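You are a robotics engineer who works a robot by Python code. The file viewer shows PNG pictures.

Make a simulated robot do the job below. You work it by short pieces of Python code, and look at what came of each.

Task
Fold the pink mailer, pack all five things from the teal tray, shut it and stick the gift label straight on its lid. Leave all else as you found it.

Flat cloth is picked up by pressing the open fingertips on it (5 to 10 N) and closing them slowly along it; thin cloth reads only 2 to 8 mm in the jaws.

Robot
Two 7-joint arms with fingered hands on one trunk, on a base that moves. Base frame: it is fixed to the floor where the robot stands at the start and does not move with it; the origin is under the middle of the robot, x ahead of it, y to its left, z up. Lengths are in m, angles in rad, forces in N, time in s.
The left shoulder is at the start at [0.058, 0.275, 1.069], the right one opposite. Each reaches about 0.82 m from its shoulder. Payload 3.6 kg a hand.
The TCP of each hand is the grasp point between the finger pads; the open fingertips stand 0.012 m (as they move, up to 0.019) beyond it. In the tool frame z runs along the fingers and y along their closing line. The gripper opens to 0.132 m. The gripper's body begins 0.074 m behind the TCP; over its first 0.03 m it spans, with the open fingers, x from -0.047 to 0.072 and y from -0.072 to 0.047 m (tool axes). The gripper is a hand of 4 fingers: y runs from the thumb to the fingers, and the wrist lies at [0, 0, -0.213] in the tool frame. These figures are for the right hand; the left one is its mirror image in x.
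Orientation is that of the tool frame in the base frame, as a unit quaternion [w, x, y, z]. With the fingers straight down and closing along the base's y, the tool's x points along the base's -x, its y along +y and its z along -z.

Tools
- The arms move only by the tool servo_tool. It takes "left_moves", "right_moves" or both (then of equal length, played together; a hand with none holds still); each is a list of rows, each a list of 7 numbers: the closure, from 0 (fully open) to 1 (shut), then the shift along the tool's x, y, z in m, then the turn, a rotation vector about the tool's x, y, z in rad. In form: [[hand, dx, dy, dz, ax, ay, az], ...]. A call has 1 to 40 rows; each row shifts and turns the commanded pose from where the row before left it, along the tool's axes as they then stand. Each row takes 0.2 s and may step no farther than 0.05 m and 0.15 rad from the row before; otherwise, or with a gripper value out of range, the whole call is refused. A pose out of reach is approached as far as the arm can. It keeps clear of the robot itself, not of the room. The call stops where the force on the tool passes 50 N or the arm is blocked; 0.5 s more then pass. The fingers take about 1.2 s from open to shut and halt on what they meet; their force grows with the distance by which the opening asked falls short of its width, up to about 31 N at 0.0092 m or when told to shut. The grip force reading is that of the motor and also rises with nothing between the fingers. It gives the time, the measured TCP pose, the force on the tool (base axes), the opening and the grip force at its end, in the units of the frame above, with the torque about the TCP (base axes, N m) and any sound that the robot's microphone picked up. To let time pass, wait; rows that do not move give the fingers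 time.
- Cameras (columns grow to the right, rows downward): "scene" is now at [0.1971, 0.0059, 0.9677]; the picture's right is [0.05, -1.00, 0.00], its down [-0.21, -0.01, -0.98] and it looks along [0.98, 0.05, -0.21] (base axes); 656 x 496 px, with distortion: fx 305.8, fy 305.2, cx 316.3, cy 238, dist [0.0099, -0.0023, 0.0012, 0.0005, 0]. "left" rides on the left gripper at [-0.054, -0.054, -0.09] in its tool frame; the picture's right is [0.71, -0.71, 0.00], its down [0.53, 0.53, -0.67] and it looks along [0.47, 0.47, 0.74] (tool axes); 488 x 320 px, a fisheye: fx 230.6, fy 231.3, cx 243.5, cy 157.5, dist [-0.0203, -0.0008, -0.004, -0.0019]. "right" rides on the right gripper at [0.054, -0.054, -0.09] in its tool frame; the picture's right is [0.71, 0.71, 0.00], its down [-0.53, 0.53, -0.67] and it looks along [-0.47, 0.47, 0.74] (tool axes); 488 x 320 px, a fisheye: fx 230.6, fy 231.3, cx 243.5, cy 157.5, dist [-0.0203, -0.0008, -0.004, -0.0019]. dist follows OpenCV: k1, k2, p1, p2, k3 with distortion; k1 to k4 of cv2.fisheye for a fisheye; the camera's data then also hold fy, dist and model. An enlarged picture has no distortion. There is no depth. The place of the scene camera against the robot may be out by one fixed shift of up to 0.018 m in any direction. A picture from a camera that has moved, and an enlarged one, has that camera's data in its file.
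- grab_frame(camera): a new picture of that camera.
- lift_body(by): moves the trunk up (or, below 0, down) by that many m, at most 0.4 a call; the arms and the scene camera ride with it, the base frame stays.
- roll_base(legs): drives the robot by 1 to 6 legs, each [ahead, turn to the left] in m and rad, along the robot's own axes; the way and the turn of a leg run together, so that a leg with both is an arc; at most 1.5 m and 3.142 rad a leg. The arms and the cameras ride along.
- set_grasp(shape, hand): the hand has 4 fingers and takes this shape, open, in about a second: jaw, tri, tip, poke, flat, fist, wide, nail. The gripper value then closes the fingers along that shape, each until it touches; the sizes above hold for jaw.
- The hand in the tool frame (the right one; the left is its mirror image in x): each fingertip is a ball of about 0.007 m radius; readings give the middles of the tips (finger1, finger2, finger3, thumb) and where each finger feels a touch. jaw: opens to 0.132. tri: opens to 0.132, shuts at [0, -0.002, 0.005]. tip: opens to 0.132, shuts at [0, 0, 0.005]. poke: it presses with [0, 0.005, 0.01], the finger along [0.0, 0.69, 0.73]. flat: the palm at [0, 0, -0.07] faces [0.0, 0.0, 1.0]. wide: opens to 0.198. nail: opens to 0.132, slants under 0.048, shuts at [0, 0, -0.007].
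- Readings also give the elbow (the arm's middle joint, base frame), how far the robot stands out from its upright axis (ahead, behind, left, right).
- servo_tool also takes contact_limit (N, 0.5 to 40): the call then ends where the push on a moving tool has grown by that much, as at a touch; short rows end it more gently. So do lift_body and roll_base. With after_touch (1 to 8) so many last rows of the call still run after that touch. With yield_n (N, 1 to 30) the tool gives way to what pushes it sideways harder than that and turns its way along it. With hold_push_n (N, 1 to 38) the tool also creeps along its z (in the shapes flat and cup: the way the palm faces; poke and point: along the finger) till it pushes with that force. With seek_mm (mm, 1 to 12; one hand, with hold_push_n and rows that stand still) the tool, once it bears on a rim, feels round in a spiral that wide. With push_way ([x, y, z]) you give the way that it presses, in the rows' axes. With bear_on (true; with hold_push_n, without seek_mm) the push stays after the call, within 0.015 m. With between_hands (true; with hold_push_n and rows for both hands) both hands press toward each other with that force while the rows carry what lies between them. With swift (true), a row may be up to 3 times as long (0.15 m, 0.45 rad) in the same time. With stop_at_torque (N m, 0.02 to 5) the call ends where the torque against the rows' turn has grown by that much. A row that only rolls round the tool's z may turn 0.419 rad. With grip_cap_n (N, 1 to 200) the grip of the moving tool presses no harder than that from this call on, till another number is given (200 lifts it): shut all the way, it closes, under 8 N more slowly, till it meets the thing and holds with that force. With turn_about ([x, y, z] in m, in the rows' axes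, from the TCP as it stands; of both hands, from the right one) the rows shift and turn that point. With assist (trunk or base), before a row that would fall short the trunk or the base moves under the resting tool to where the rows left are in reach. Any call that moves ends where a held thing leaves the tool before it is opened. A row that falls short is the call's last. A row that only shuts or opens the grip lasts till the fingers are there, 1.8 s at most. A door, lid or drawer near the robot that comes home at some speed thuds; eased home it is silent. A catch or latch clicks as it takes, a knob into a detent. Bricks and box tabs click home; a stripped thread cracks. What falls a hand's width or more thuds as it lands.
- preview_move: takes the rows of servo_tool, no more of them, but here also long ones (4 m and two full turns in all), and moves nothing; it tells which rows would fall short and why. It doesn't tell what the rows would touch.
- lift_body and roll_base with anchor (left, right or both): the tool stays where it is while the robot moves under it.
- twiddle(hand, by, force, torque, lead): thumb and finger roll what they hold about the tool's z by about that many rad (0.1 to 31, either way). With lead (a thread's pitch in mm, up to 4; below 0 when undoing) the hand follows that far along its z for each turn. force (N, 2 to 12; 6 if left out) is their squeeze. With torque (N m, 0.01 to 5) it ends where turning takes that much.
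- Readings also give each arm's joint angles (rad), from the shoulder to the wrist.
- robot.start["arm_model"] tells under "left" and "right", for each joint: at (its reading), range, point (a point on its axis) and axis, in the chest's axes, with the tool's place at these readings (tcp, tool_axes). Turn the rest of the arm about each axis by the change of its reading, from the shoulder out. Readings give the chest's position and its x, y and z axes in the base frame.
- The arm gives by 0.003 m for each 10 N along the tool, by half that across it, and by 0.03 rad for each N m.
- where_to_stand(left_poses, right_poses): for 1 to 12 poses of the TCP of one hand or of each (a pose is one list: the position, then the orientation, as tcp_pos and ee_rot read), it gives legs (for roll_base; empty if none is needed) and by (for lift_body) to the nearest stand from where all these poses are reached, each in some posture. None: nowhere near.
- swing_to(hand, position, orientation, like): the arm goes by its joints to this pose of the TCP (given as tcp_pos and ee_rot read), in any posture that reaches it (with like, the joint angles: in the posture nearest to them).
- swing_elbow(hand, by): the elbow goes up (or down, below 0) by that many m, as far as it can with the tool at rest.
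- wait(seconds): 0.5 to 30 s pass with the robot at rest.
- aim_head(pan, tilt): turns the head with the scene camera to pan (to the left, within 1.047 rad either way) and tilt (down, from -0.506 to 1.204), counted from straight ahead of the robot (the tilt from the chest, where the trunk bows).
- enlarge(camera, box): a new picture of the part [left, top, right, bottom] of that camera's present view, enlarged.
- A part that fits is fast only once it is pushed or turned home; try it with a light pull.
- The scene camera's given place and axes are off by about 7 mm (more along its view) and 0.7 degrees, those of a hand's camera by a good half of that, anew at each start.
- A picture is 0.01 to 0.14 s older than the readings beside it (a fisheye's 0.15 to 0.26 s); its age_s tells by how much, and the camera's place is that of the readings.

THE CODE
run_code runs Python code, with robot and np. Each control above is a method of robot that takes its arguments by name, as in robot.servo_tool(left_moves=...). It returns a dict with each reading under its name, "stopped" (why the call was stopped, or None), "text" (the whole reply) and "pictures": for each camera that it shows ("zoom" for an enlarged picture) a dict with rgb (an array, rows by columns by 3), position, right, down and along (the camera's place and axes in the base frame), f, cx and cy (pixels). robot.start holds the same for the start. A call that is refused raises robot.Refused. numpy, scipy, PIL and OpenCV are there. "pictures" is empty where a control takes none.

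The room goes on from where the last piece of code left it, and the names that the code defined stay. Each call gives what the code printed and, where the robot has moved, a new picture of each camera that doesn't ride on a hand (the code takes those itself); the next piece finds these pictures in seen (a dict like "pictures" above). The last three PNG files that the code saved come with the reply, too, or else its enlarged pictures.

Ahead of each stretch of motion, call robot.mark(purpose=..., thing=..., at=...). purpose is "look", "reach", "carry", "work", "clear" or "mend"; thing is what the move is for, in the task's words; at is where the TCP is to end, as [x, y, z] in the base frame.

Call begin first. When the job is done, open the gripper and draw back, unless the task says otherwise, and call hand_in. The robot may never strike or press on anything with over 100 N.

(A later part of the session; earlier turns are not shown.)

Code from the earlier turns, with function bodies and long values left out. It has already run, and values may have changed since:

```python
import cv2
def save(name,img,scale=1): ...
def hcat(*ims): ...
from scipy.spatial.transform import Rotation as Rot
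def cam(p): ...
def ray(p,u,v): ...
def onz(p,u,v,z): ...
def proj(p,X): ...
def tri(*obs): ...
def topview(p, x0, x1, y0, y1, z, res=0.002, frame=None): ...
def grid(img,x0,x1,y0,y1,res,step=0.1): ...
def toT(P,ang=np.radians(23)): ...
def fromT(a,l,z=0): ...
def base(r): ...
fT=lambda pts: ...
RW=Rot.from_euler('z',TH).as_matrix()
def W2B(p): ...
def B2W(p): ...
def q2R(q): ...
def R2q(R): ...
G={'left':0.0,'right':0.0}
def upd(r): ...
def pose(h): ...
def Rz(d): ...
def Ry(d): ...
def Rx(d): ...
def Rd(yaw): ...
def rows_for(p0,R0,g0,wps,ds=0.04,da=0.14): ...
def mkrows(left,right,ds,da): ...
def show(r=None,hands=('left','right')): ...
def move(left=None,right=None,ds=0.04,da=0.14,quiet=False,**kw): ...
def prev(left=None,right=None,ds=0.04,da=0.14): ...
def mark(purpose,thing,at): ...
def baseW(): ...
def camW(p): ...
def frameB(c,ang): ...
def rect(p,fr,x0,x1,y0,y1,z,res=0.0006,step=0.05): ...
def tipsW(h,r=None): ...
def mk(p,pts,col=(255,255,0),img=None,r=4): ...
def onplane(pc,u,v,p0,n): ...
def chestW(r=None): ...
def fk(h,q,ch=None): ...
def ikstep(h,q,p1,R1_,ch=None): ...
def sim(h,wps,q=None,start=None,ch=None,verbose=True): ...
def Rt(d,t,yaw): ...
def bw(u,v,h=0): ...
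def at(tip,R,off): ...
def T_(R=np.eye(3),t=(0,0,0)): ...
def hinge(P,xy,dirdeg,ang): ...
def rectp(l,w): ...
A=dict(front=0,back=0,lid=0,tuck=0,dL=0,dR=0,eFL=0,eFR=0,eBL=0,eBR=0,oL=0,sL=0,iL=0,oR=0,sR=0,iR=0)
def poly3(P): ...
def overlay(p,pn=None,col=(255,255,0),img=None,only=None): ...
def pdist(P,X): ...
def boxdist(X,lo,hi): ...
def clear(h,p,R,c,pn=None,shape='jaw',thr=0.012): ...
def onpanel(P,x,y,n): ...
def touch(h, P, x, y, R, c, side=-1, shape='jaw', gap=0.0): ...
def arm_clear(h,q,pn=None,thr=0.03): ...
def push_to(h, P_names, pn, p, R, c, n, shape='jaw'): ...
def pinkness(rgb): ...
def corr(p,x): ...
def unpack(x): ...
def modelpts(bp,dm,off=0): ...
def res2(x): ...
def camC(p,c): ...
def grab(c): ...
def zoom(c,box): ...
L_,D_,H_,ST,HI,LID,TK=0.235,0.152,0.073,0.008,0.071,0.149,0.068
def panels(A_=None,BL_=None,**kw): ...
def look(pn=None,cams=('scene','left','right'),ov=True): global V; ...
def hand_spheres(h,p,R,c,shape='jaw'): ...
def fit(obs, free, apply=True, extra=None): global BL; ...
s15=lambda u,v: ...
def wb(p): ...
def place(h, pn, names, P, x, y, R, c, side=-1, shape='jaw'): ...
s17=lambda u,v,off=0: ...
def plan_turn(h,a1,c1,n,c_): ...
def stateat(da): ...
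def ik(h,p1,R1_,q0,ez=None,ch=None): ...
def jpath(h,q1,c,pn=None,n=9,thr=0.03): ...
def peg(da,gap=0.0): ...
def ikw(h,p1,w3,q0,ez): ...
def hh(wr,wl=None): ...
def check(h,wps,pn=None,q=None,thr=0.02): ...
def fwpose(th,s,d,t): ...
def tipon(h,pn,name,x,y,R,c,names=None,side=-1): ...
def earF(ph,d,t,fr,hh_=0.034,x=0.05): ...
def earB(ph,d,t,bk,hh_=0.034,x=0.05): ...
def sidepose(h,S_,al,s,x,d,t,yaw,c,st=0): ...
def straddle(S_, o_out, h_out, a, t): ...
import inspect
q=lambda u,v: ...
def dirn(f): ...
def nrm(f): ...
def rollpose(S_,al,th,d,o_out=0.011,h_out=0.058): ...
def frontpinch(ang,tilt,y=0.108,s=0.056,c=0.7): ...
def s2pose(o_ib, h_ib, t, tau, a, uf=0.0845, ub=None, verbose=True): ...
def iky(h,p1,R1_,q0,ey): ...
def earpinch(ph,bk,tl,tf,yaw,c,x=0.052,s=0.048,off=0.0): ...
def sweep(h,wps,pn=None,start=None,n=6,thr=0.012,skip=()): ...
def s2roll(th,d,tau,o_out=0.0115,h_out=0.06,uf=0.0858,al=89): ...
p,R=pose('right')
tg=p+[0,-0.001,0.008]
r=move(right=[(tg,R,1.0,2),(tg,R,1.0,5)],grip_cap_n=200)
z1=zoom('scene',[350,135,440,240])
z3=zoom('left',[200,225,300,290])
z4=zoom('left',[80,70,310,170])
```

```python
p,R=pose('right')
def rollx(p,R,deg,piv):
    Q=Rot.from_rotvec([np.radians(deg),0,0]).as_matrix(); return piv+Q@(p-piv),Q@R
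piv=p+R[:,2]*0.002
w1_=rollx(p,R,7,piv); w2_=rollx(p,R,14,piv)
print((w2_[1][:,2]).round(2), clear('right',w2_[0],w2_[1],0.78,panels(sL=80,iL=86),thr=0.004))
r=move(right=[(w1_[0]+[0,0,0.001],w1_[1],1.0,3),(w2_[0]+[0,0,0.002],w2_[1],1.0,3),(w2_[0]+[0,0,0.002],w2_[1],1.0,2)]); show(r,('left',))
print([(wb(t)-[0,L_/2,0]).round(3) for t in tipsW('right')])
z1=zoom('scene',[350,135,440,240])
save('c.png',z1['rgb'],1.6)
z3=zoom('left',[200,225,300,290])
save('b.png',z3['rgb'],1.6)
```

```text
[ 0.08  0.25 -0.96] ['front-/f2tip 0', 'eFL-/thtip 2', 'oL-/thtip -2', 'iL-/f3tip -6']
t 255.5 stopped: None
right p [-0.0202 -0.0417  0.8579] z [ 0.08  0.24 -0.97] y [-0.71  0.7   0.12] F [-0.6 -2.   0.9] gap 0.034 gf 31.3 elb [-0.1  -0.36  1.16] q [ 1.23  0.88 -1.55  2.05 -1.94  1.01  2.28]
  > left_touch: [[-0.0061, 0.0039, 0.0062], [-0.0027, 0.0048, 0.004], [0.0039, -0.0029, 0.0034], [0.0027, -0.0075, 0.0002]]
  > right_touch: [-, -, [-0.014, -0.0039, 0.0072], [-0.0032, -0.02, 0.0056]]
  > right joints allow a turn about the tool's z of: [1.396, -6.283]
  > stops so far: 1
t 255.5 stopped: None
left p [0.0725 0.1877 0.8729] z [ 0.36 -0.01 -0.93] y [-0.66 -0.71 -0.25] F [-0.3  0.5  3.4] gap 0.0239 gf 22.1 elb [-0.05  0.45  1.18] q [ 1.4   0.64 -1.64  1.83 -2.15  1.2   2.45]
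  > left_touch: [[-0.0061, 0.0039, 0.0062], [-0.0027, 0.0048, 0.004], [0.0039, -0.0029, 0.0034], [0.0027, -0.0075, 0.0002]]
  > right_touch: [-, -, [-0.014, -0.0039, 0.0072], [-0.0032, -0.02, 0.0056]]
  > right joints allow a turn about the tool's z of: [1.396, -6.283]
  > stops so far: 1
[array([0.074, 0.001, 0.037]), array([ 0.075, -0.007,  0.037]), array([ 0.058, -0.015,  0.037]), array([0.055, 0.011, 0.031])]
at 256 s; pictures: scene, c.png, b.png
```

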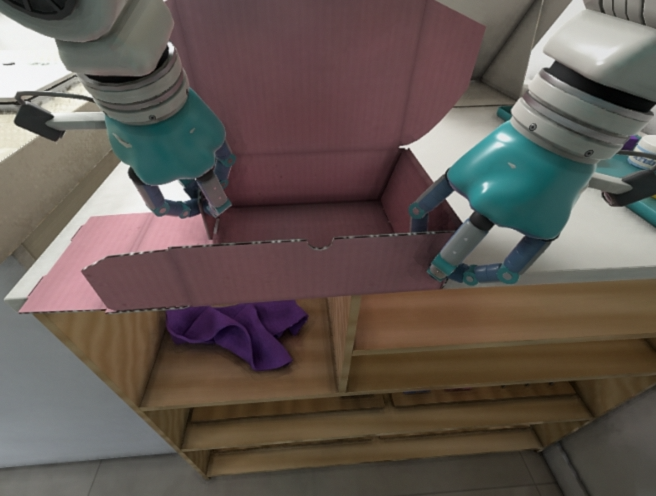

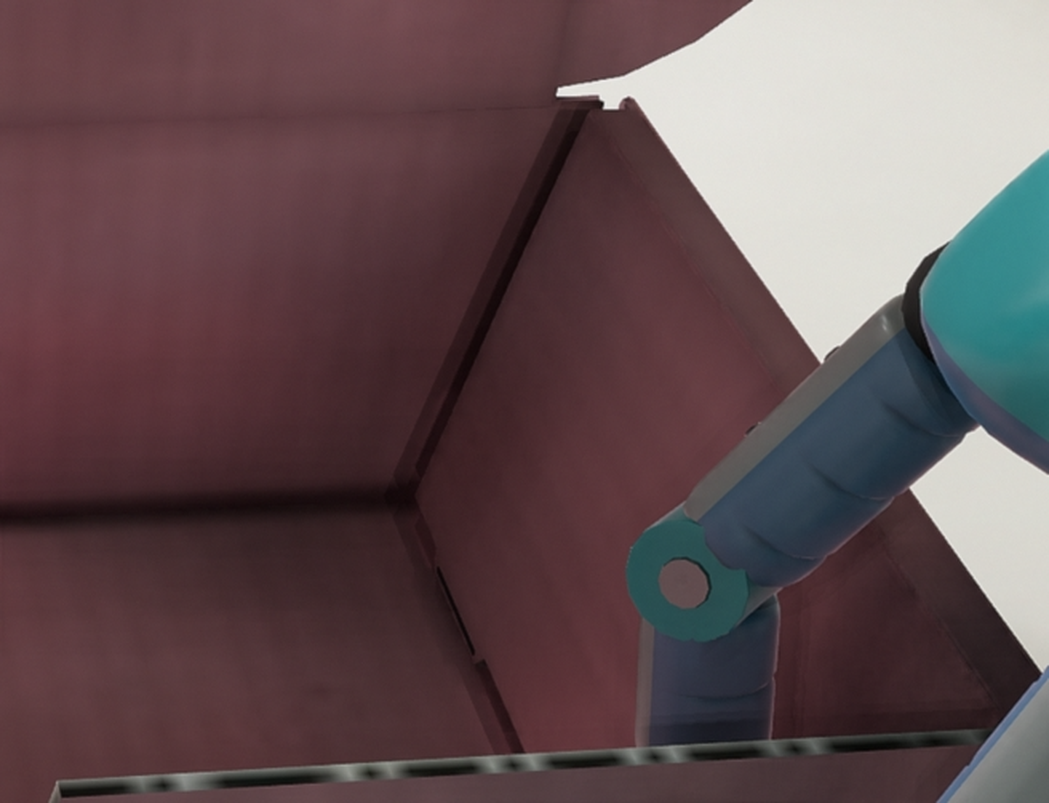

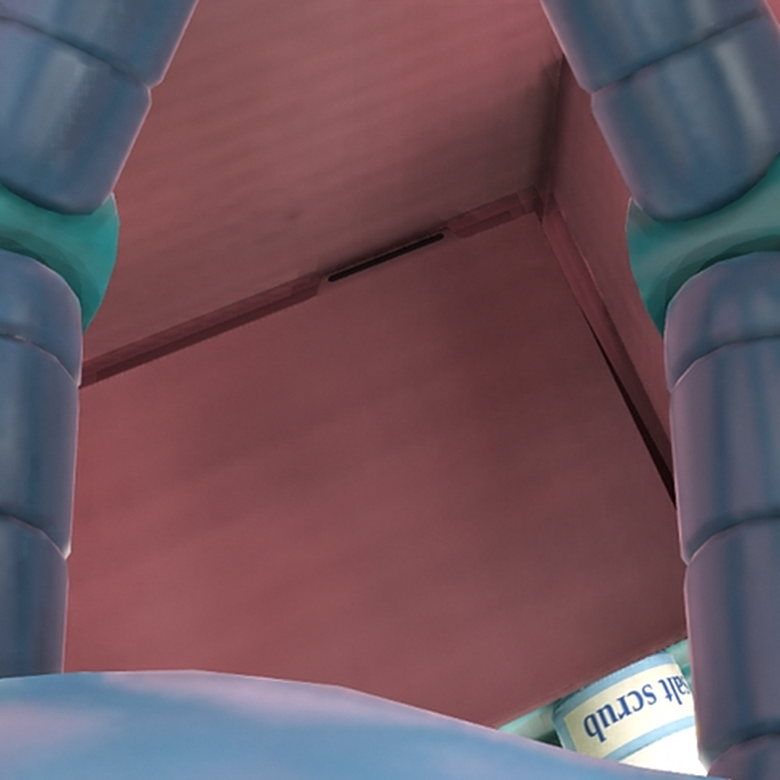

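```python
p,R=pose('right')
piv=p+R[:,2]*0.002
w1_=rollx(p,R,6,piv); w2_=rollx(p,R,12,piv)
r=move(right=[(w1_[0]+[-0.001,-0.001,0.0],w1_[1],1.0,3),(w2_[0]+[-0.002,-0.001,0.0],w2_[1],1.0,3),(w2_[0]+[-0.002,-0.001,0.0],w2_[1],1.0,2)]); show(r,('left',))
print([(wb(t)-[0,L_/2,0]).round(3) for t in tipsW('right')])
z1=zoom('scene',[350,135,440,240])
save('c.png',z1['rgb'],1.6)
z3=zoom('left',[200,225,300,290])
save('b.png',z3['rgb'],1.6)
```

```text
t 257.2 stopped: None
right p [-0.0203 -0.043   0.8583] z [ 0.08  0.43 -0.9 ] y [-0.7   0.67  0.25] F [-0.3 -4.5  5.2] gap 0.034 gf 30.9 elb [-0.12 -0.39  1.15] q [ 1.12  0.99 -1.5   2.07 -1.92  0.8   2.16]
  > left_touch: [[-0.006, 0.0037, 0.0063], [-0.0027, 0.0052, 0.0038], [0.0038, -0.0025, 0.0037], [0.0036, -0.0068, -0.0002]]
  > right_touch: [-, -, [-0.0122, -0.0022, 0.0013], [-0.004, -0.0215, 0.0077]]
  > right joints allow a turn about the tool's z of: [1.745, -6.283]
  > stops so far: 1
t 257.2 stopped: None
left p [0.0725 0.1877 0.8729] z [ 0.36 -0.01 -0.93] y [-0.66 -0.71 -0.25] F [-0.1  0.7  3.4] gap 0.0239 gf 22.0 elb [-0.05  0.45  1.18] q [ 1.4   0.64 -1.64  1.83 -2.15  1.2   2.45]
  > left_touch: [[-0.006, 0.0037, 0.0063], [-0.0027, 0.0052, 0.0038], [0.0038, -0.0025, 0.0037], [0.0036, -0.0068, -0.0002]]
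  > right_touch: [-, -, [-0.0122, -0.0022, 0.0013], [-0.004, -0.0215, 0.0077]]
  > right joints allow a turn about the tool's z of: [1.745, -6.283]
  > stops so far: 1
[array([0.074, 0.002, 0.036]), array([ 0.075, -0.005,  0.039]), array([ 0.06 , -0.012,  0.038]), array([0.056, 0.01 , 0.028])]
at 257 s; pictures: scene, c.png, b.png
```

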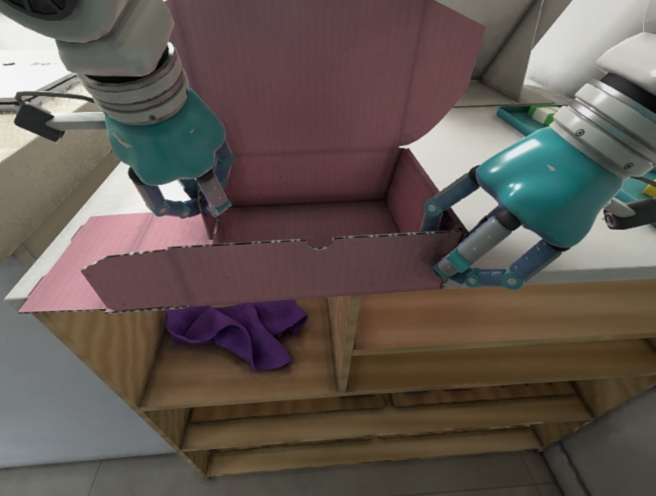

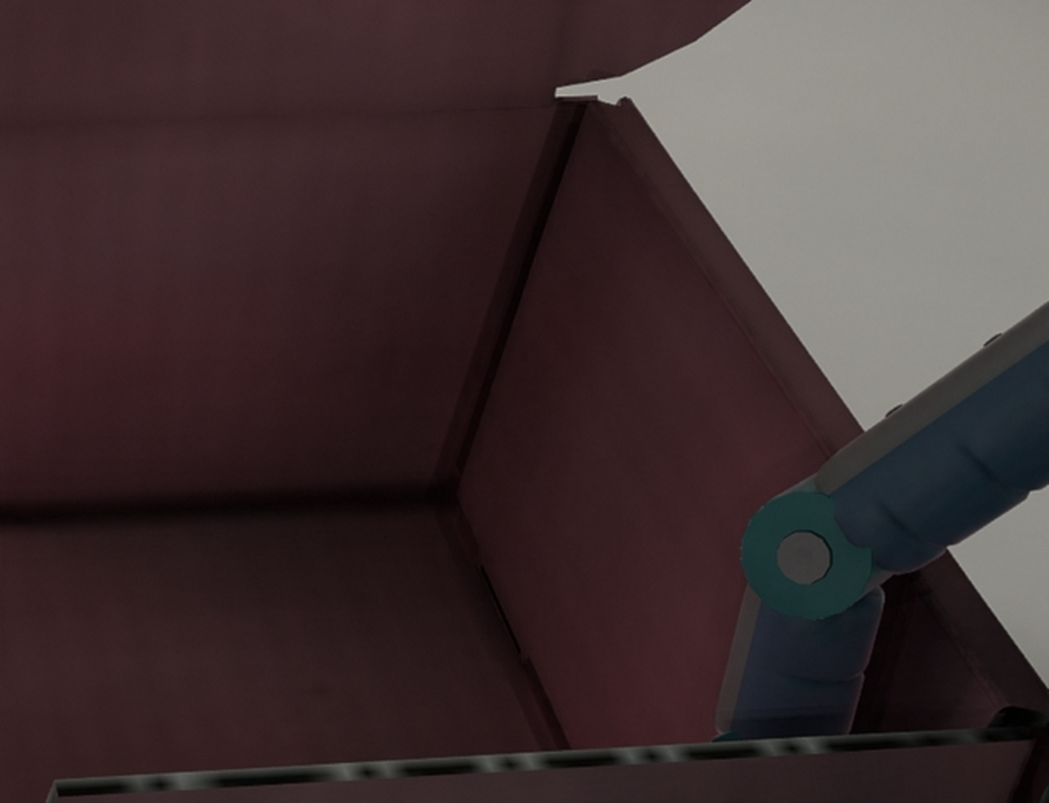

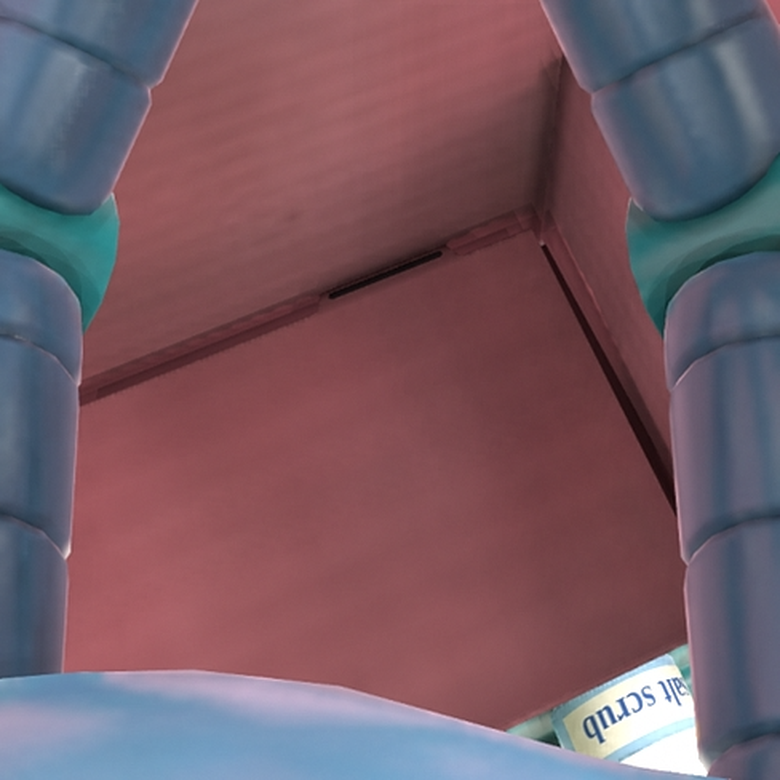

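```python
for uv in [(484,568),(522,655),(458,497)]: print('scene tab',onz(z1,*q(*uv),0.8235))
z5=zoom('scene',[375,190,415,230]); 
z3=zoom('left',[235,232,280,270])
gam=lambda im,g=0.6:(255*(im/255.)**g).astype(np.uint8)
save('c.png',gam(z5['rgb']),1.4); save('b.png',gam(z3['rgb'],0.8),1.6)
V['right']=grab('right'); save('a.png',gam(V['right']['rgb'],0.7),2)
```

```text
scene tab [ 0.1116 -0.0297  0.8235]
scene tab [ 0.0878 -0.0303  0.8235]
scene tab [ 0.1327 -0.0301  0.8235]
at 257 s; pictures: c.png, b.png, a.png
```

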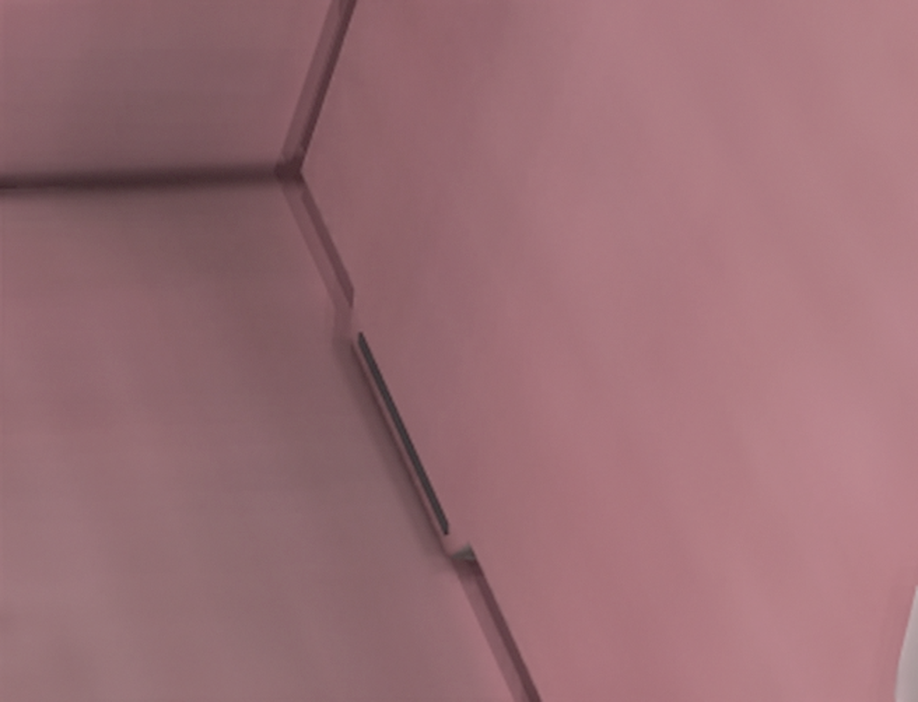

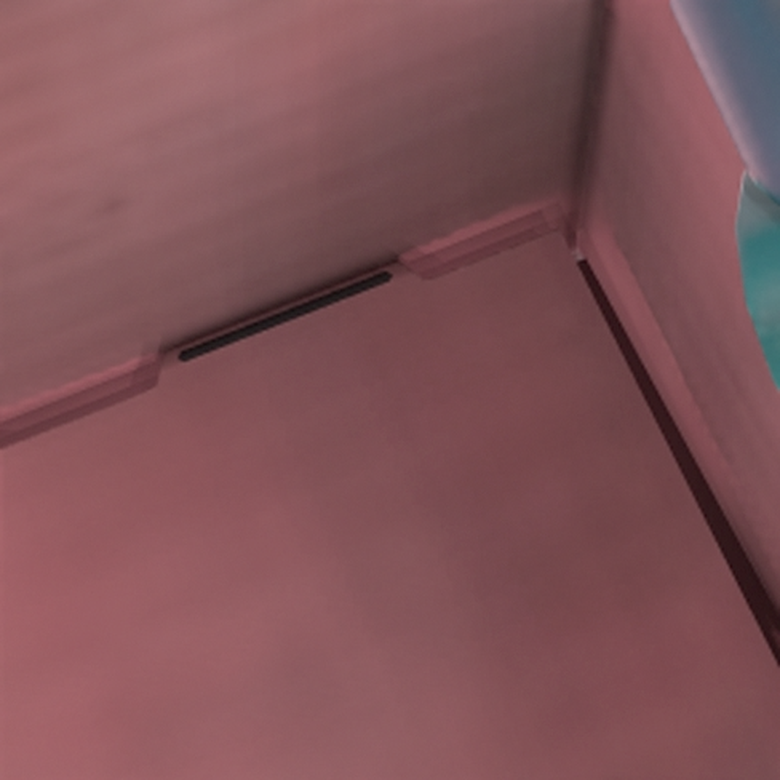

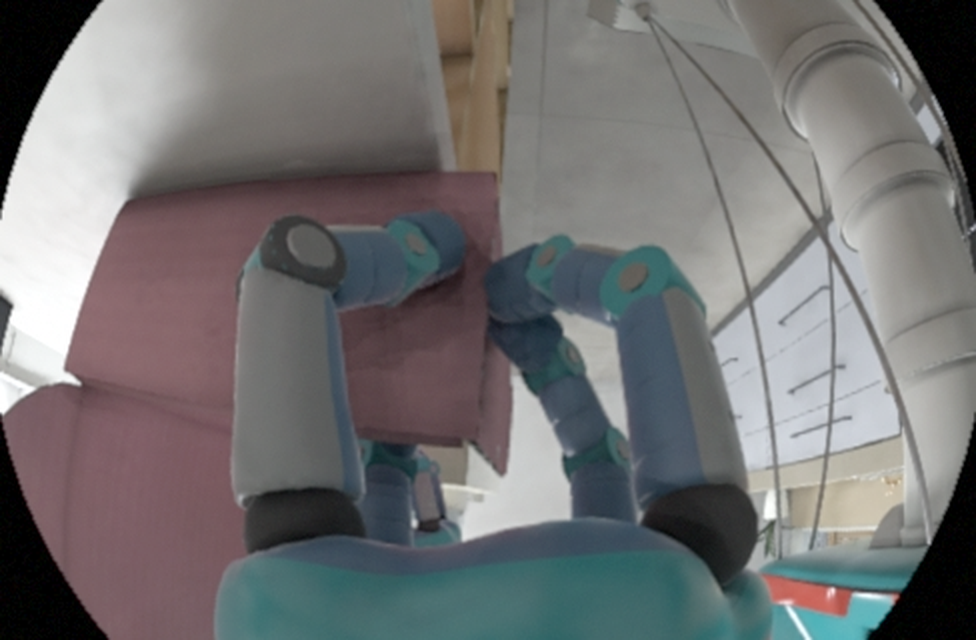

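```python
z6=zoom('scene',[330,100,500,300])
for uv in [(457,443),(485,503),(467,443),(496,502)]: print('slot earlier',onz(z6,*q(*uv),0.823))
print('back wall end earlier / corner', onz(z6,*q(640,772),0.8215))
im=z6['rgb'].copy()
for uv in [(457,443),(485,503),(467,443),(496,502)]: cv2.circle(im,tuple(int(round(x)) for x in q(*uv)),1,(255,255,0),-1)
save('c.png',gam(im,0.7),1.6)
for uv in [(152,462),(160,481),(314,428),(319,446)]: print('left slot',onz(z4,*q(*uv),0.823))
for uv in [(36,470),(722,322)]: print('left hinge',onz(z4,*q(*uv),0.823))
```

```text
slot earlier [ 0.1093 -0.04    0.823 ]
slot earlier [ 0.0787 -0.0407  0.823 ]
slot earlier [ 0.1092 -0.0432  0.823 ]
slot earlier [ 0.079  -0.0442  0.823 ]
back wall end earlier / corner [-0.0233 -0.051   0.8215]
left slot [-0.0059  0.1876  0.823 ]
left slot [-0.0064  0.1827  0.823 ]
left slot [0.0268 0.1884 0.823 ]
left slot [0.0266 0.1836 0.823 ]
left hinge [-0.0252  0.1908  0.823 ]
left hinge [0.1295 0.1965 0.823 ]
at 257 s; pictures: c.png
```

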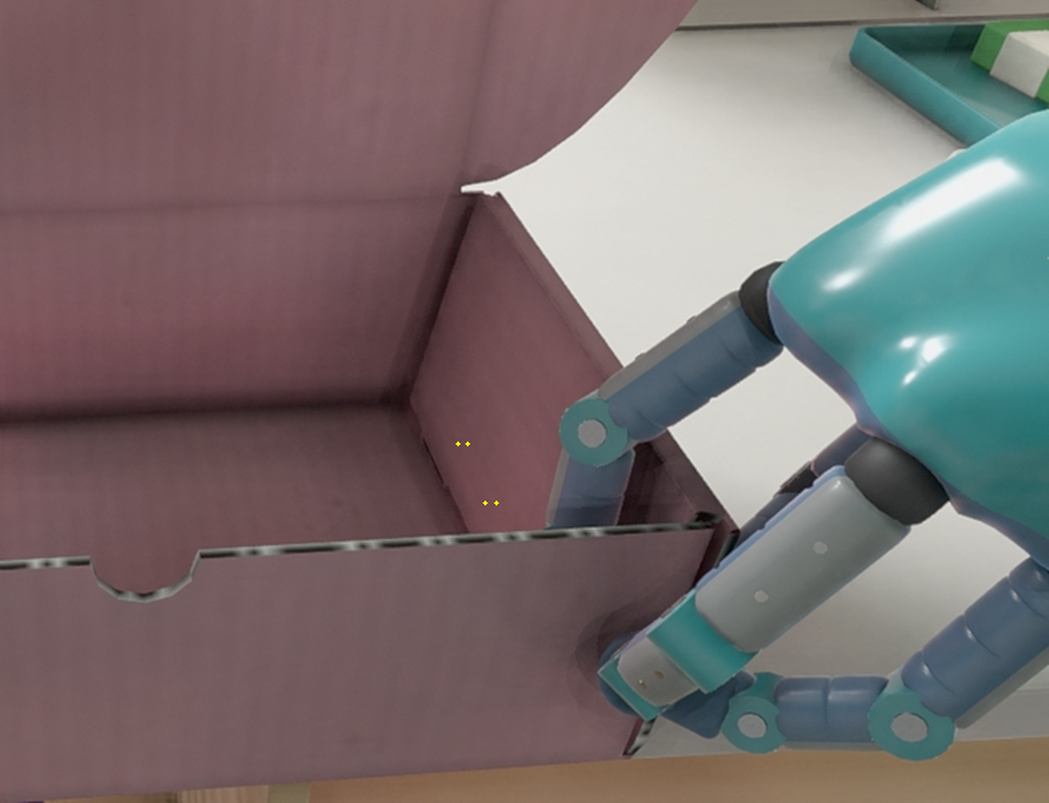

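```python
p,R=pose('right')
piv=p+R[:,2]*0.002
w1_=rollx(p,R,-24,piv)
r=move(right=[(w1_[0]+[0.001,0.001,-0.019],w1_[1],1.0,5)])
print([(wb(t)-[0,L_/2,0]).round(3) for t in tipsW('right')])
Fz=(np.array(r['right_ft_force'])@RW)[2]
if not r['stopped']:
    p,R=pose('right'); piv=p+R[:,2]*0.002
    w1_=rollx(p,R,6,piv); w2_=rollx(p,R,17,piv); up=np.array([0,0,max(0,Fz-3)*0.0004])
    r=move(right=[(w1_[0]+up,w1_[1],1.0,2),(w2_[0]+up+[0,-0.002,0],w2_[1],1.0,4),(w2_[0]+up+[0,-0.002,0],w2_[1],1.0,2)]); show(r,('left',))
    print([(wb(t)-[0,L_/2,0]).round(3) for t in tipsW('right')])
z1=zoom('scene',[350,135,440,240])
save('c.png',gam(z1['rgb'],0.7),1.6)
z3=zoom('left',[235,232,280,270]); save('b.png',gam(z3['rgb'],0.8),1.6)
```

```text
t 258.5 stopped: None
right p [-0.0206 -0.0406  0.8533] z [ 0.09  0.05 -0.99] y [-0.7   0.71 -0.03] F [-5.5 -9.3 35.4] gap 0.0333 gf 31.1 elb [-0.08 -0.32  1.17] q [ 1.3   0.76 -1.59  2.01 -1.95  1.2   2.38]
  > left_touch: [[-0.0057, 0.0031, 0.0063], [-0.0031, 0.0055, 0.0038], [0.0044, -0.0036, 0.0029], [0.003, -0.0079, 0.0003]]
  > right_touch: [-, -, [-0.0102, -0.001, 0.0045], [-0.0008, -0.0158, 0.0019]]
  > right joints allow a turn about the tool's z of: [1.222, -5.76]
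  > stops so far: 1
[array([0.075, 0.   , 0.033]), array([ 0.074, -0.007,  0.033]), array([ 0.062, -0.013,  0.032]), array([0.057, 0.008, 0.03 ])]
t 260.2 stopped: None
right p [-0.0201 -0.0429  0.8548] z [ 0.08  0.32 -0.94] y [-0.7   0.69  0.17] F [-0.8 -2.6  7.7] gap 0.0318 gf 31.0 elb [-0.11 -0.37  1.15] q [ 1.17  0.94 -1.52  2.07 -1.95  0.93  2.24]
  > left_touch: [[-0.006, 0.0025, 0.006], [-0.0033, 0.0057, 0.0038], [0.0039, -0.0025, 0.0024], [0.0025, -0.0071, -0.0001]]
  > right_touch: [-, -, [-0.0094, 0.0008, 0.0007], [-0.0041, -0.0156, 0.0058]]
  > right joints allow a turn about the tool's z of: [0.873, -6.283]
  > stops so far: 1
t 260.2 stopped: None
left p [0.0733 0.1894 0.8726] z [ 0.36 -0.   -0.93] y [-0.66 -0.71 -0.25] F [0.8 1.3 2.3] gap 0.0239 gf 22.4 elb [-0.04  0.46  1.18] q [ 1.41  0.64 -1.63  1.84 -2.14  1.2   2.45]
  > left_touch: [[-0.006, 0.0025, 0.006], [-0.0033, 0.0057, 0.0038], [0.0039, -0.0025, 0.0024], [0.0025, -0.0071, -0.0001]]
  > right_touch: [-, -, [-0.0094, 0.0008, 0.0007], [-0.0041, -0.0156, 0.0058]]
  > right joints allow a turn about the tool's z of: [0.873, -6.283]
  > stops so far: 1
[array([0.074, 0.003, 0.034]), array([ 0.074, -0.005,  0.036]), array([ 0.062, -0.009,  0.035]), array([0.058, 0.009, 0.029])]
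at 260 s; pictures: scene, c.png, b.png
```

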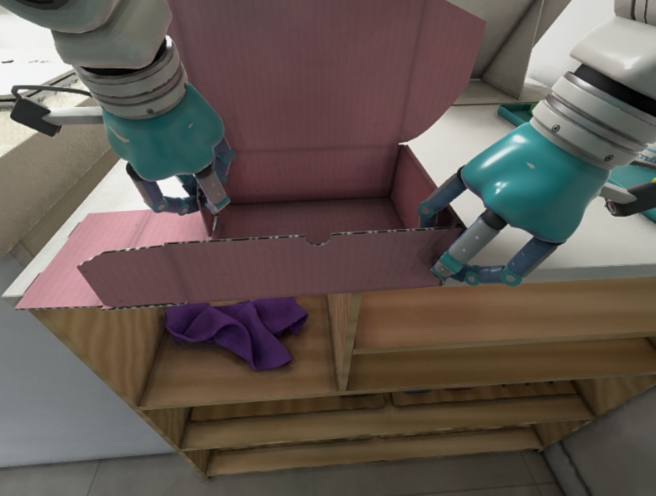

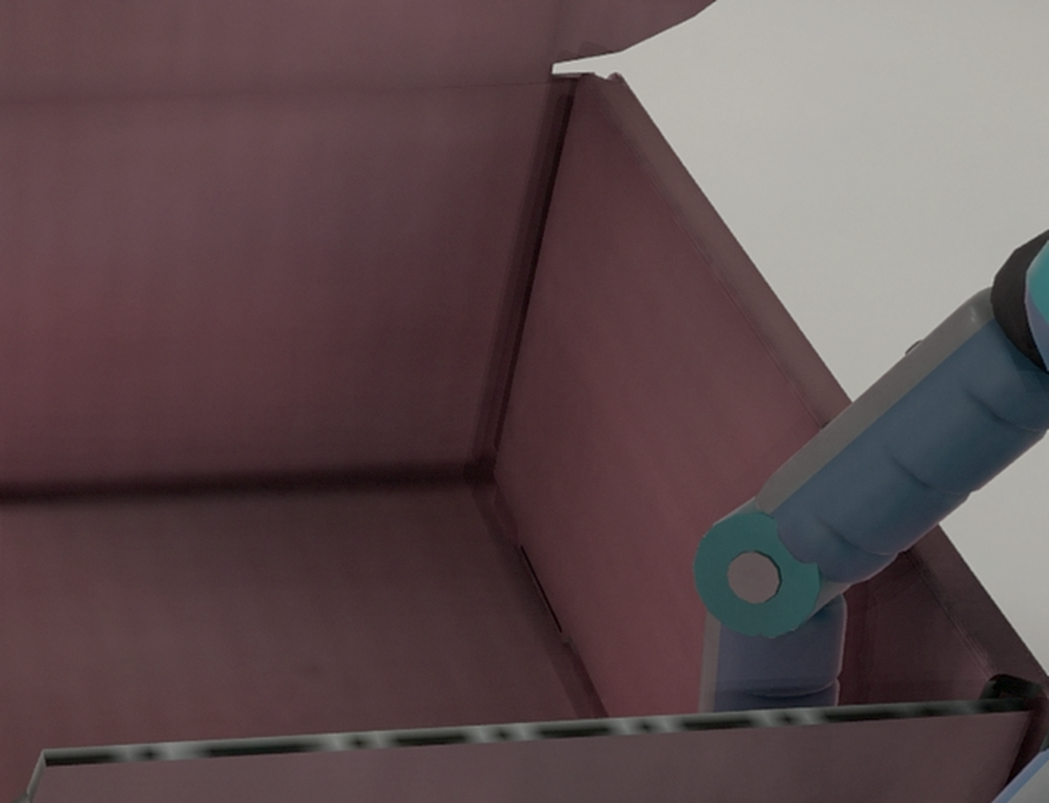

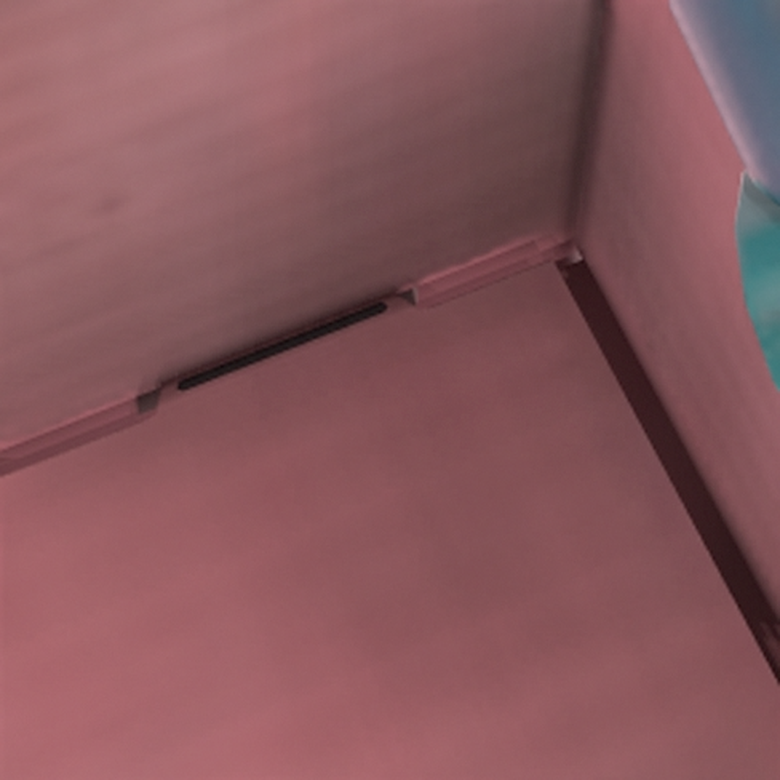

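```python
p,R=pose('right'); piv=p+R[:,2]*0.002
w1_=rollx(p,R,8,piv); w2_=rollx(p,R,-4,piv)
r=move(right=[(w1_[0]+[-0.001,-0.001,0.001],w1_[1],1.0,3),(w2_[0]+[-0.001,0,-0.004],w2_[1],1.0,4)]); show(r,('left',))
print([(wb(t)-[0,L_/2,0]).round(3) for t in tipsW('right')])
z1=zoom('scene',[350,135,440,240])
save('c.png',gam(z1['rgb'],0.7),1.6)
z3=zoom('left',[235,232,280,270]); save('b.png',gam(z3['rgb'],0.8),1.6)
```

```text
t 262.0 stopped: None
right p [-0.0202 -0.0437  0.8534] z [ 0.09  0.26 -0.96] y [-0.7   0.71  0.13] F [-0.  -8.2 14.2] gap 0.0309 gf 31.0 elb [-0.1  -0.37  1.16] q [ 1.2   0.9  -1.53  2.06 -1.97  1.    2.29]
  > left_touch: [[-0.0059, 0.0042, 0.0059], [-0.0034, 0.0054, 0.0051], [0.0042, -0.0036, 0.0029], [0.0035, -0.0071, 0.001]]
  > right_touch: [-, -, [-0.0099, 0.0015, 0.0019], [-0.0035, -0.0135, 0.005]]
  > right joints allow a turn about the tool's z of: [1.571, -6.283]
  > stops so far: 1
t 262.0 stopped: None
left p [0.0733 0.1893 0.8724] z [ 0.36 -0.01 -0.93] y [-0.66 -0.71 -0.25] F [0.6 2.8 2. ] gap 0.0239 gf 21.6 elb [-0.05  0.45  1.18] q [ 1.4   0.64 -1.64  1.83 -2.15  1.2   2.45]
  > left_touch: [[-0.0059, 0.0042, 0.0059], [-0.0034, 0.0054, 0.0051], [0.0042, -0.0036, 0.0029], [0.0035, -0.0071, 0.001]]
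  > right_touch: [-, -, [-0.0099, 0.0015, 0.0019], [-0.0035, -0.0135, 0.005]]
  > right joints allow a turn about the tool's z of: [1.571, -6.283]
  > stops so far: 1
[array([0.074, 0.003, 0.032]), array([ 0.074, -0.004,  0.034]), array([ 0.062, -0.008,  0.033]), array([0.06 , 0.01 , 0.028])]
at 262 s; pictures: scene, c.png, b.png
```

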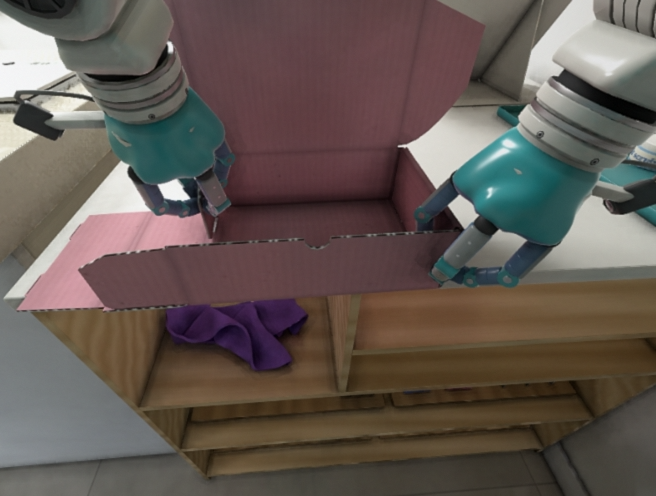

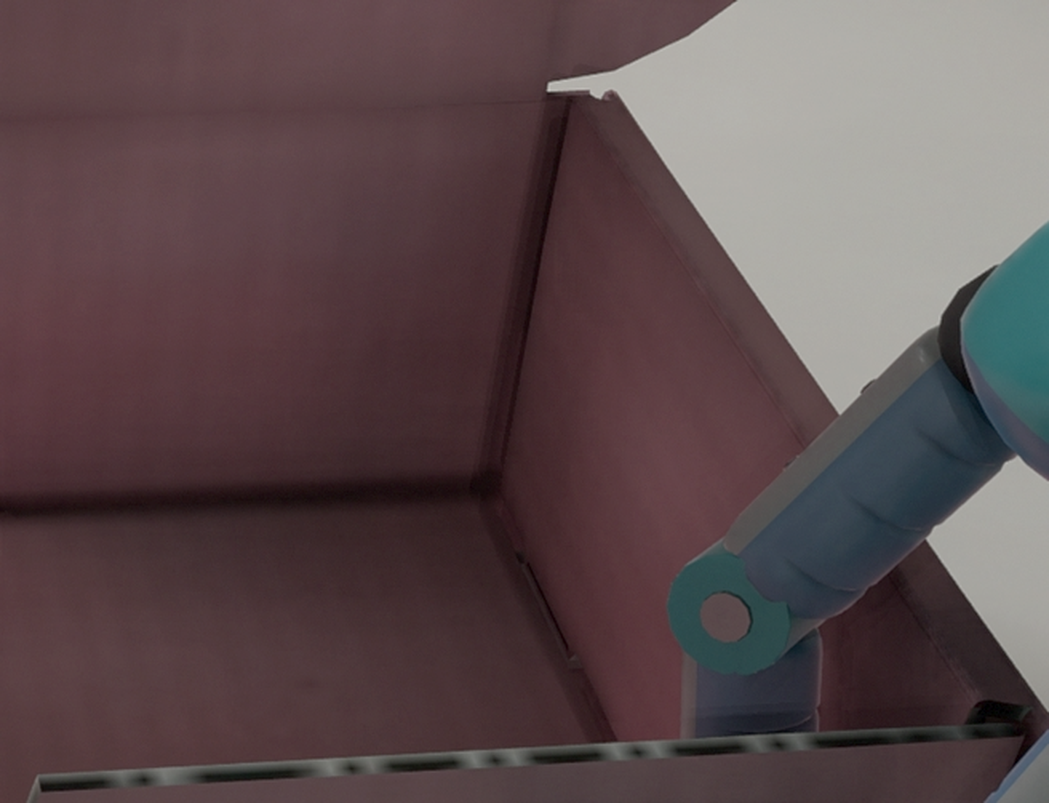

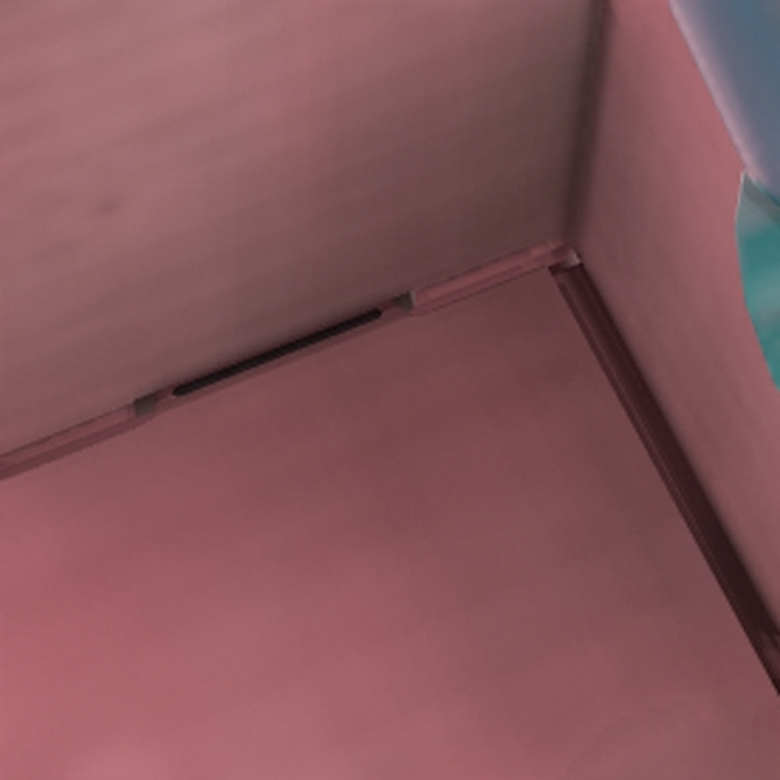

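```python
p,R=pose('right'); piv=p+R[:,2]*0.002
w2_=rollx(p,R,-15,piv)
r=move(right=[(p,R,1.0,2),(w2_[0]+[0,0.001,-0.002],w2_[1],1.0,5)],grip_cap_n=14); show(r,('left',))
print([(wb(t)-[0,L_/2,0]).round(3) for t in tipsW('right')])
z1=zoom('scene',[350,135,440,240])
save('c.png',gam(z1['rgb'],0.7),1.6)
z3=zoom('left',[235,232,280,270]); save('b.png',gam(z3['rgb'],0.8),1.6)
```

```text
t 263.8 stopped: None
right p [-0.0216 -0.0416  0.8502] z [ 0.08 -0.   -1.  ] y [-0.7   0.71 -0.06] F [-1.3 -6.3 12.1] gap 0.0315 gf 14.1 elb [-0.07 -0.31  1.17] q [ 1.3   0.73 -1.59  1.99 -1.96  1.25  2.39]
  > left_touch: [[-0.0057, 0.0035, 0.0056], [-0.0034, 0.0051, 0.0052], [0.0038, -0.0026, 0.0032], [0.0032, -0.0071, 0.0016]]
  > right_touch: [[0.002, -0.0005, 0.0012], -, [-0.0072, 0.0023, -0.0004], [-0.0026, -0.0133, 0.001]]
  > right joints allow a turn about the tool's z of: [1.222, -5.585]
  > heard: click, click
  > stops so far: 1
t 263.8 stopped: None
left p [0.0734 0.1894 0.8724] z [ 0.36 -0.01 -0.93] y [-0.66 -0.71 -0.25] F [1.6 4.  0.7] gap 0.0239 gf 22.2 elb [-0.05  0.45  1.18] q [ 1.4   0.64 -1.64  1.83 -2.15  1.2   2.45]
  > left_touch: [[-0.0057, 0.0035, 0.0056], [-0.0034, 0.0051, 0.0052], [0.0038, -0.0026, 0.0032], [0.0032, -0.0071, 0.0016]]
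  > right_touch: [[0.002, -0.0005, 0.0012], -, [-0.0072, 0.0023, -0.0004], [-0.0026, -0.0133, 0.001]]
  > right joints allow a turn about the tool's z of: [1.222, -5.585]
  > heard: click, click
  > stops so far: 1
[array([0.075, 0.001, 0.03 ]), array([ 0.078, -0.009,  0.029]), array([ 0.064, -0.011,  0.029]), array([0.06 , 0.009, 0.027])]
at 264 s; pictures: scene, c.png, b.png
```

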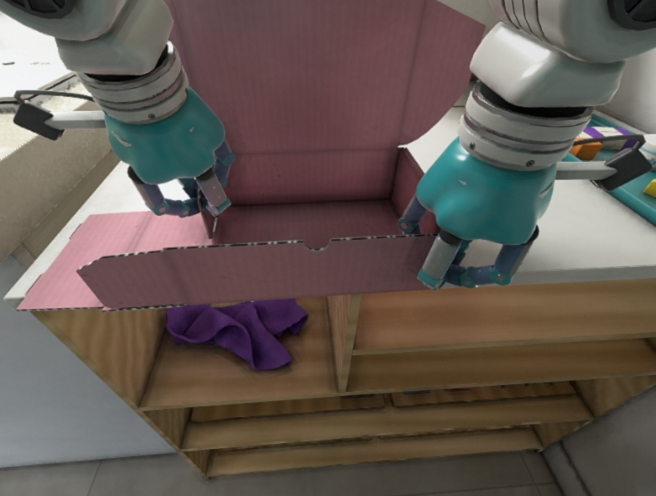

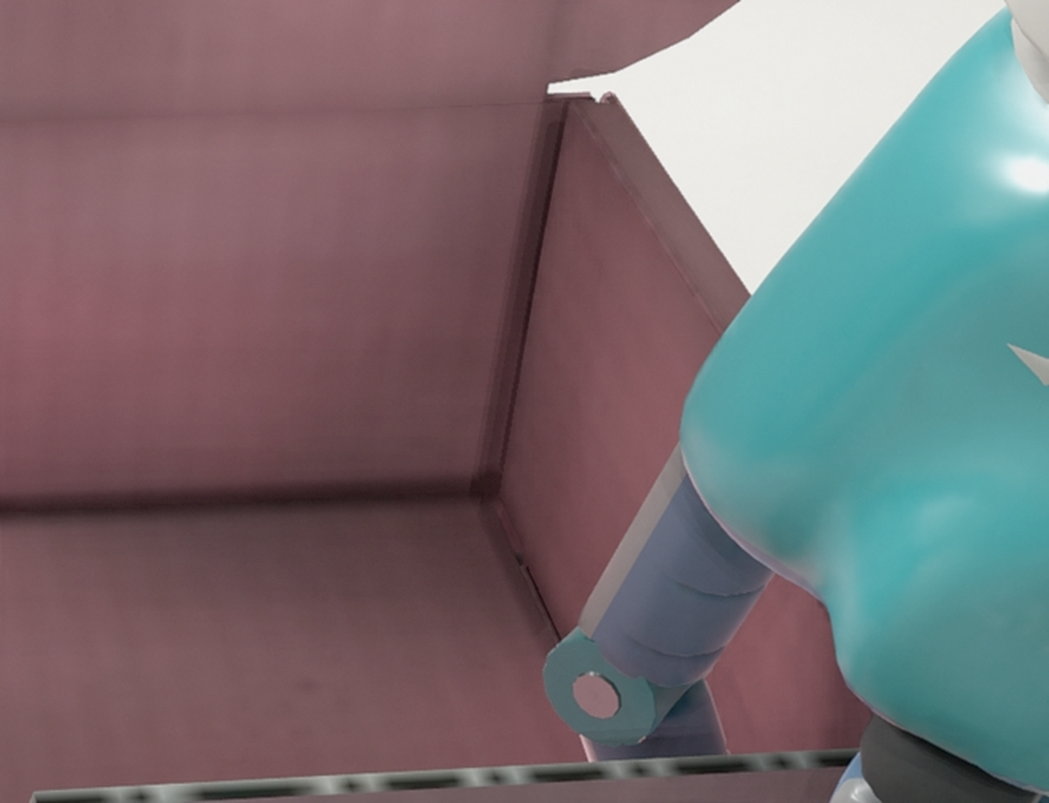

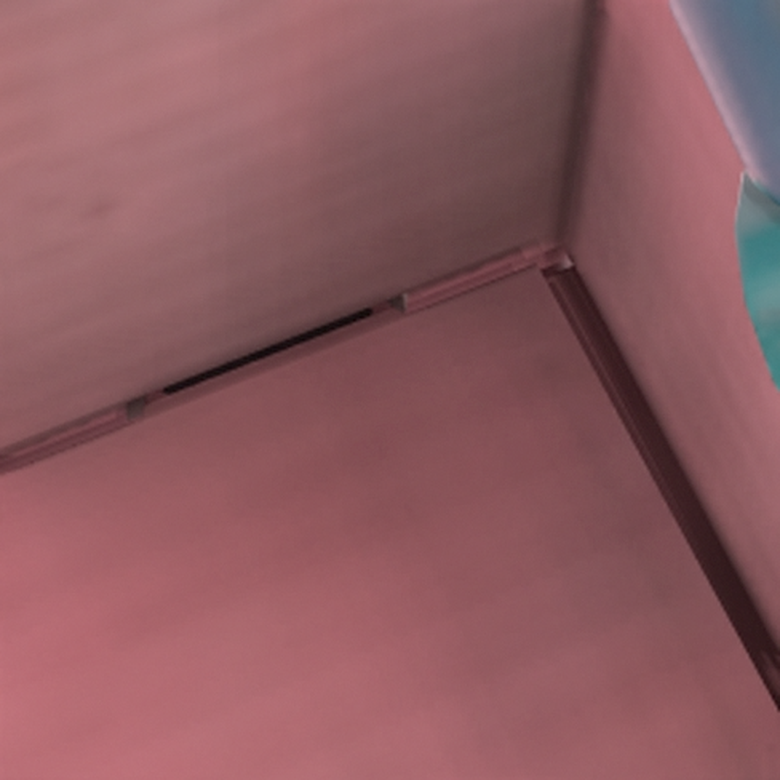

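```python
p,R=pose('right')
A.update(sL=90,iL=90,oL=90,eFL=90,eBL=90,front=88,back=88)
tg=np.array([0.052,-0.022,0.922])
wr=[(p+[0,0.0005,0.004],R,G['right'],1),(p+[0,0.0005,0.004],R,0.68,1),(p+[0.002,0.002,0.066],R,0.68,2),(tg+[0,0,0.004],Rd(45),0.68,2)]
check('right',wr[2:])
mark('clear','pink mailer: right corner',tg)
r=move(right=wr,grip_cap_n=200); show(r,('left',))
look(panels())
z3=zoom('left',[235,232,280,270]); save('c.png',gam(z3['rgb'],0.8),1.6)
```

```text
right elbow [-0.07 -0.32  1.2 ] wrist [-0.04 -0.04  1.13] min elbow y -0.32 err 0.000 [ 1.4   0.78 -1.51  2.06 -1.81  1.33  2.37]
      [-0.02  -0.04   0.916] ['front-/f2tip 8', 'eFL-/f1tip 16', 'oL-/thtip 12', 'sL-/thtip 12', 'iL-/f3tip 13'] [] Rf3/Lbody 142
right elbow [-0.06 -0.28  1.2 ] wrist [ 0.05 -0.02  1.14] min elbow y -0.30 err 0.000 [ 1.45  0.67 -1.47  1.68 -1.61  1.35  2.07]
      [ 0.052 -0.022  0.926] ['oL+/f1tip 15', 'sL-/f1tip 14', 'iL+/thtip 15'] [] Rf2/Lbody 124
t 266.3 stopped: None
right p [ 0.0513 -0.0314  0.9175] z [-0.02 -0.02 -1.  ] y [-0.7   0.71  0.  ] F [ -6.6 -21.4   0. ] gap 0.0447 gf 6.4 elb [-0.05 -0.29  1.2 ] q [ 1.43  0.68 -1.47  1.68 -1.62  1.36  2.07]
  > left_touch: [[-0.0061, 0.0025, 0.0061], [-0.0027, 0.0058, 0.0057], [0.003, -0.0012, 0.0001], [0.0028, -0.0115, 0.0048]]
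  > right_touch: [-, [-0.0039, 0.0124, 0.0067], -, [-0.0023, -0.0298, 0.0048]]
  > right joints allow a turn about the tool's z of: [0.873, -5.061]
  > stops so far: 1
t 266.3 stopped: None
left p [0.0795 0.1981 0.8744] z [ 0.37  0.02 -0.93] y [-0.62 -0.73 -0.27] F [ 8.5 21.   6.9] gap 0.0244 gf 21.8 elb [-0.05  0.46  1.19] q [ 1.4   0.65 -1.64  1.83 -2.15  1.21  2.47]
  > left_touch: [[-0.0061, 0.0025, 0.0061], [-0.0027, 0.0058, 0.0057], [0.003, -0.0012, 0.0001], [0.0028, -0.0115, 0.0048]]
  > right_touch: [-, [-0.0039, 0.0124, 0.0067], -, [-0.0023, -0.0298, 0.0048]]
  > right joints allow a turn about the tool's z of: [0.873, -5.061]
  > stops so far: 1
at 266 s; pictures: scene, a.png, b.png, c.png
```

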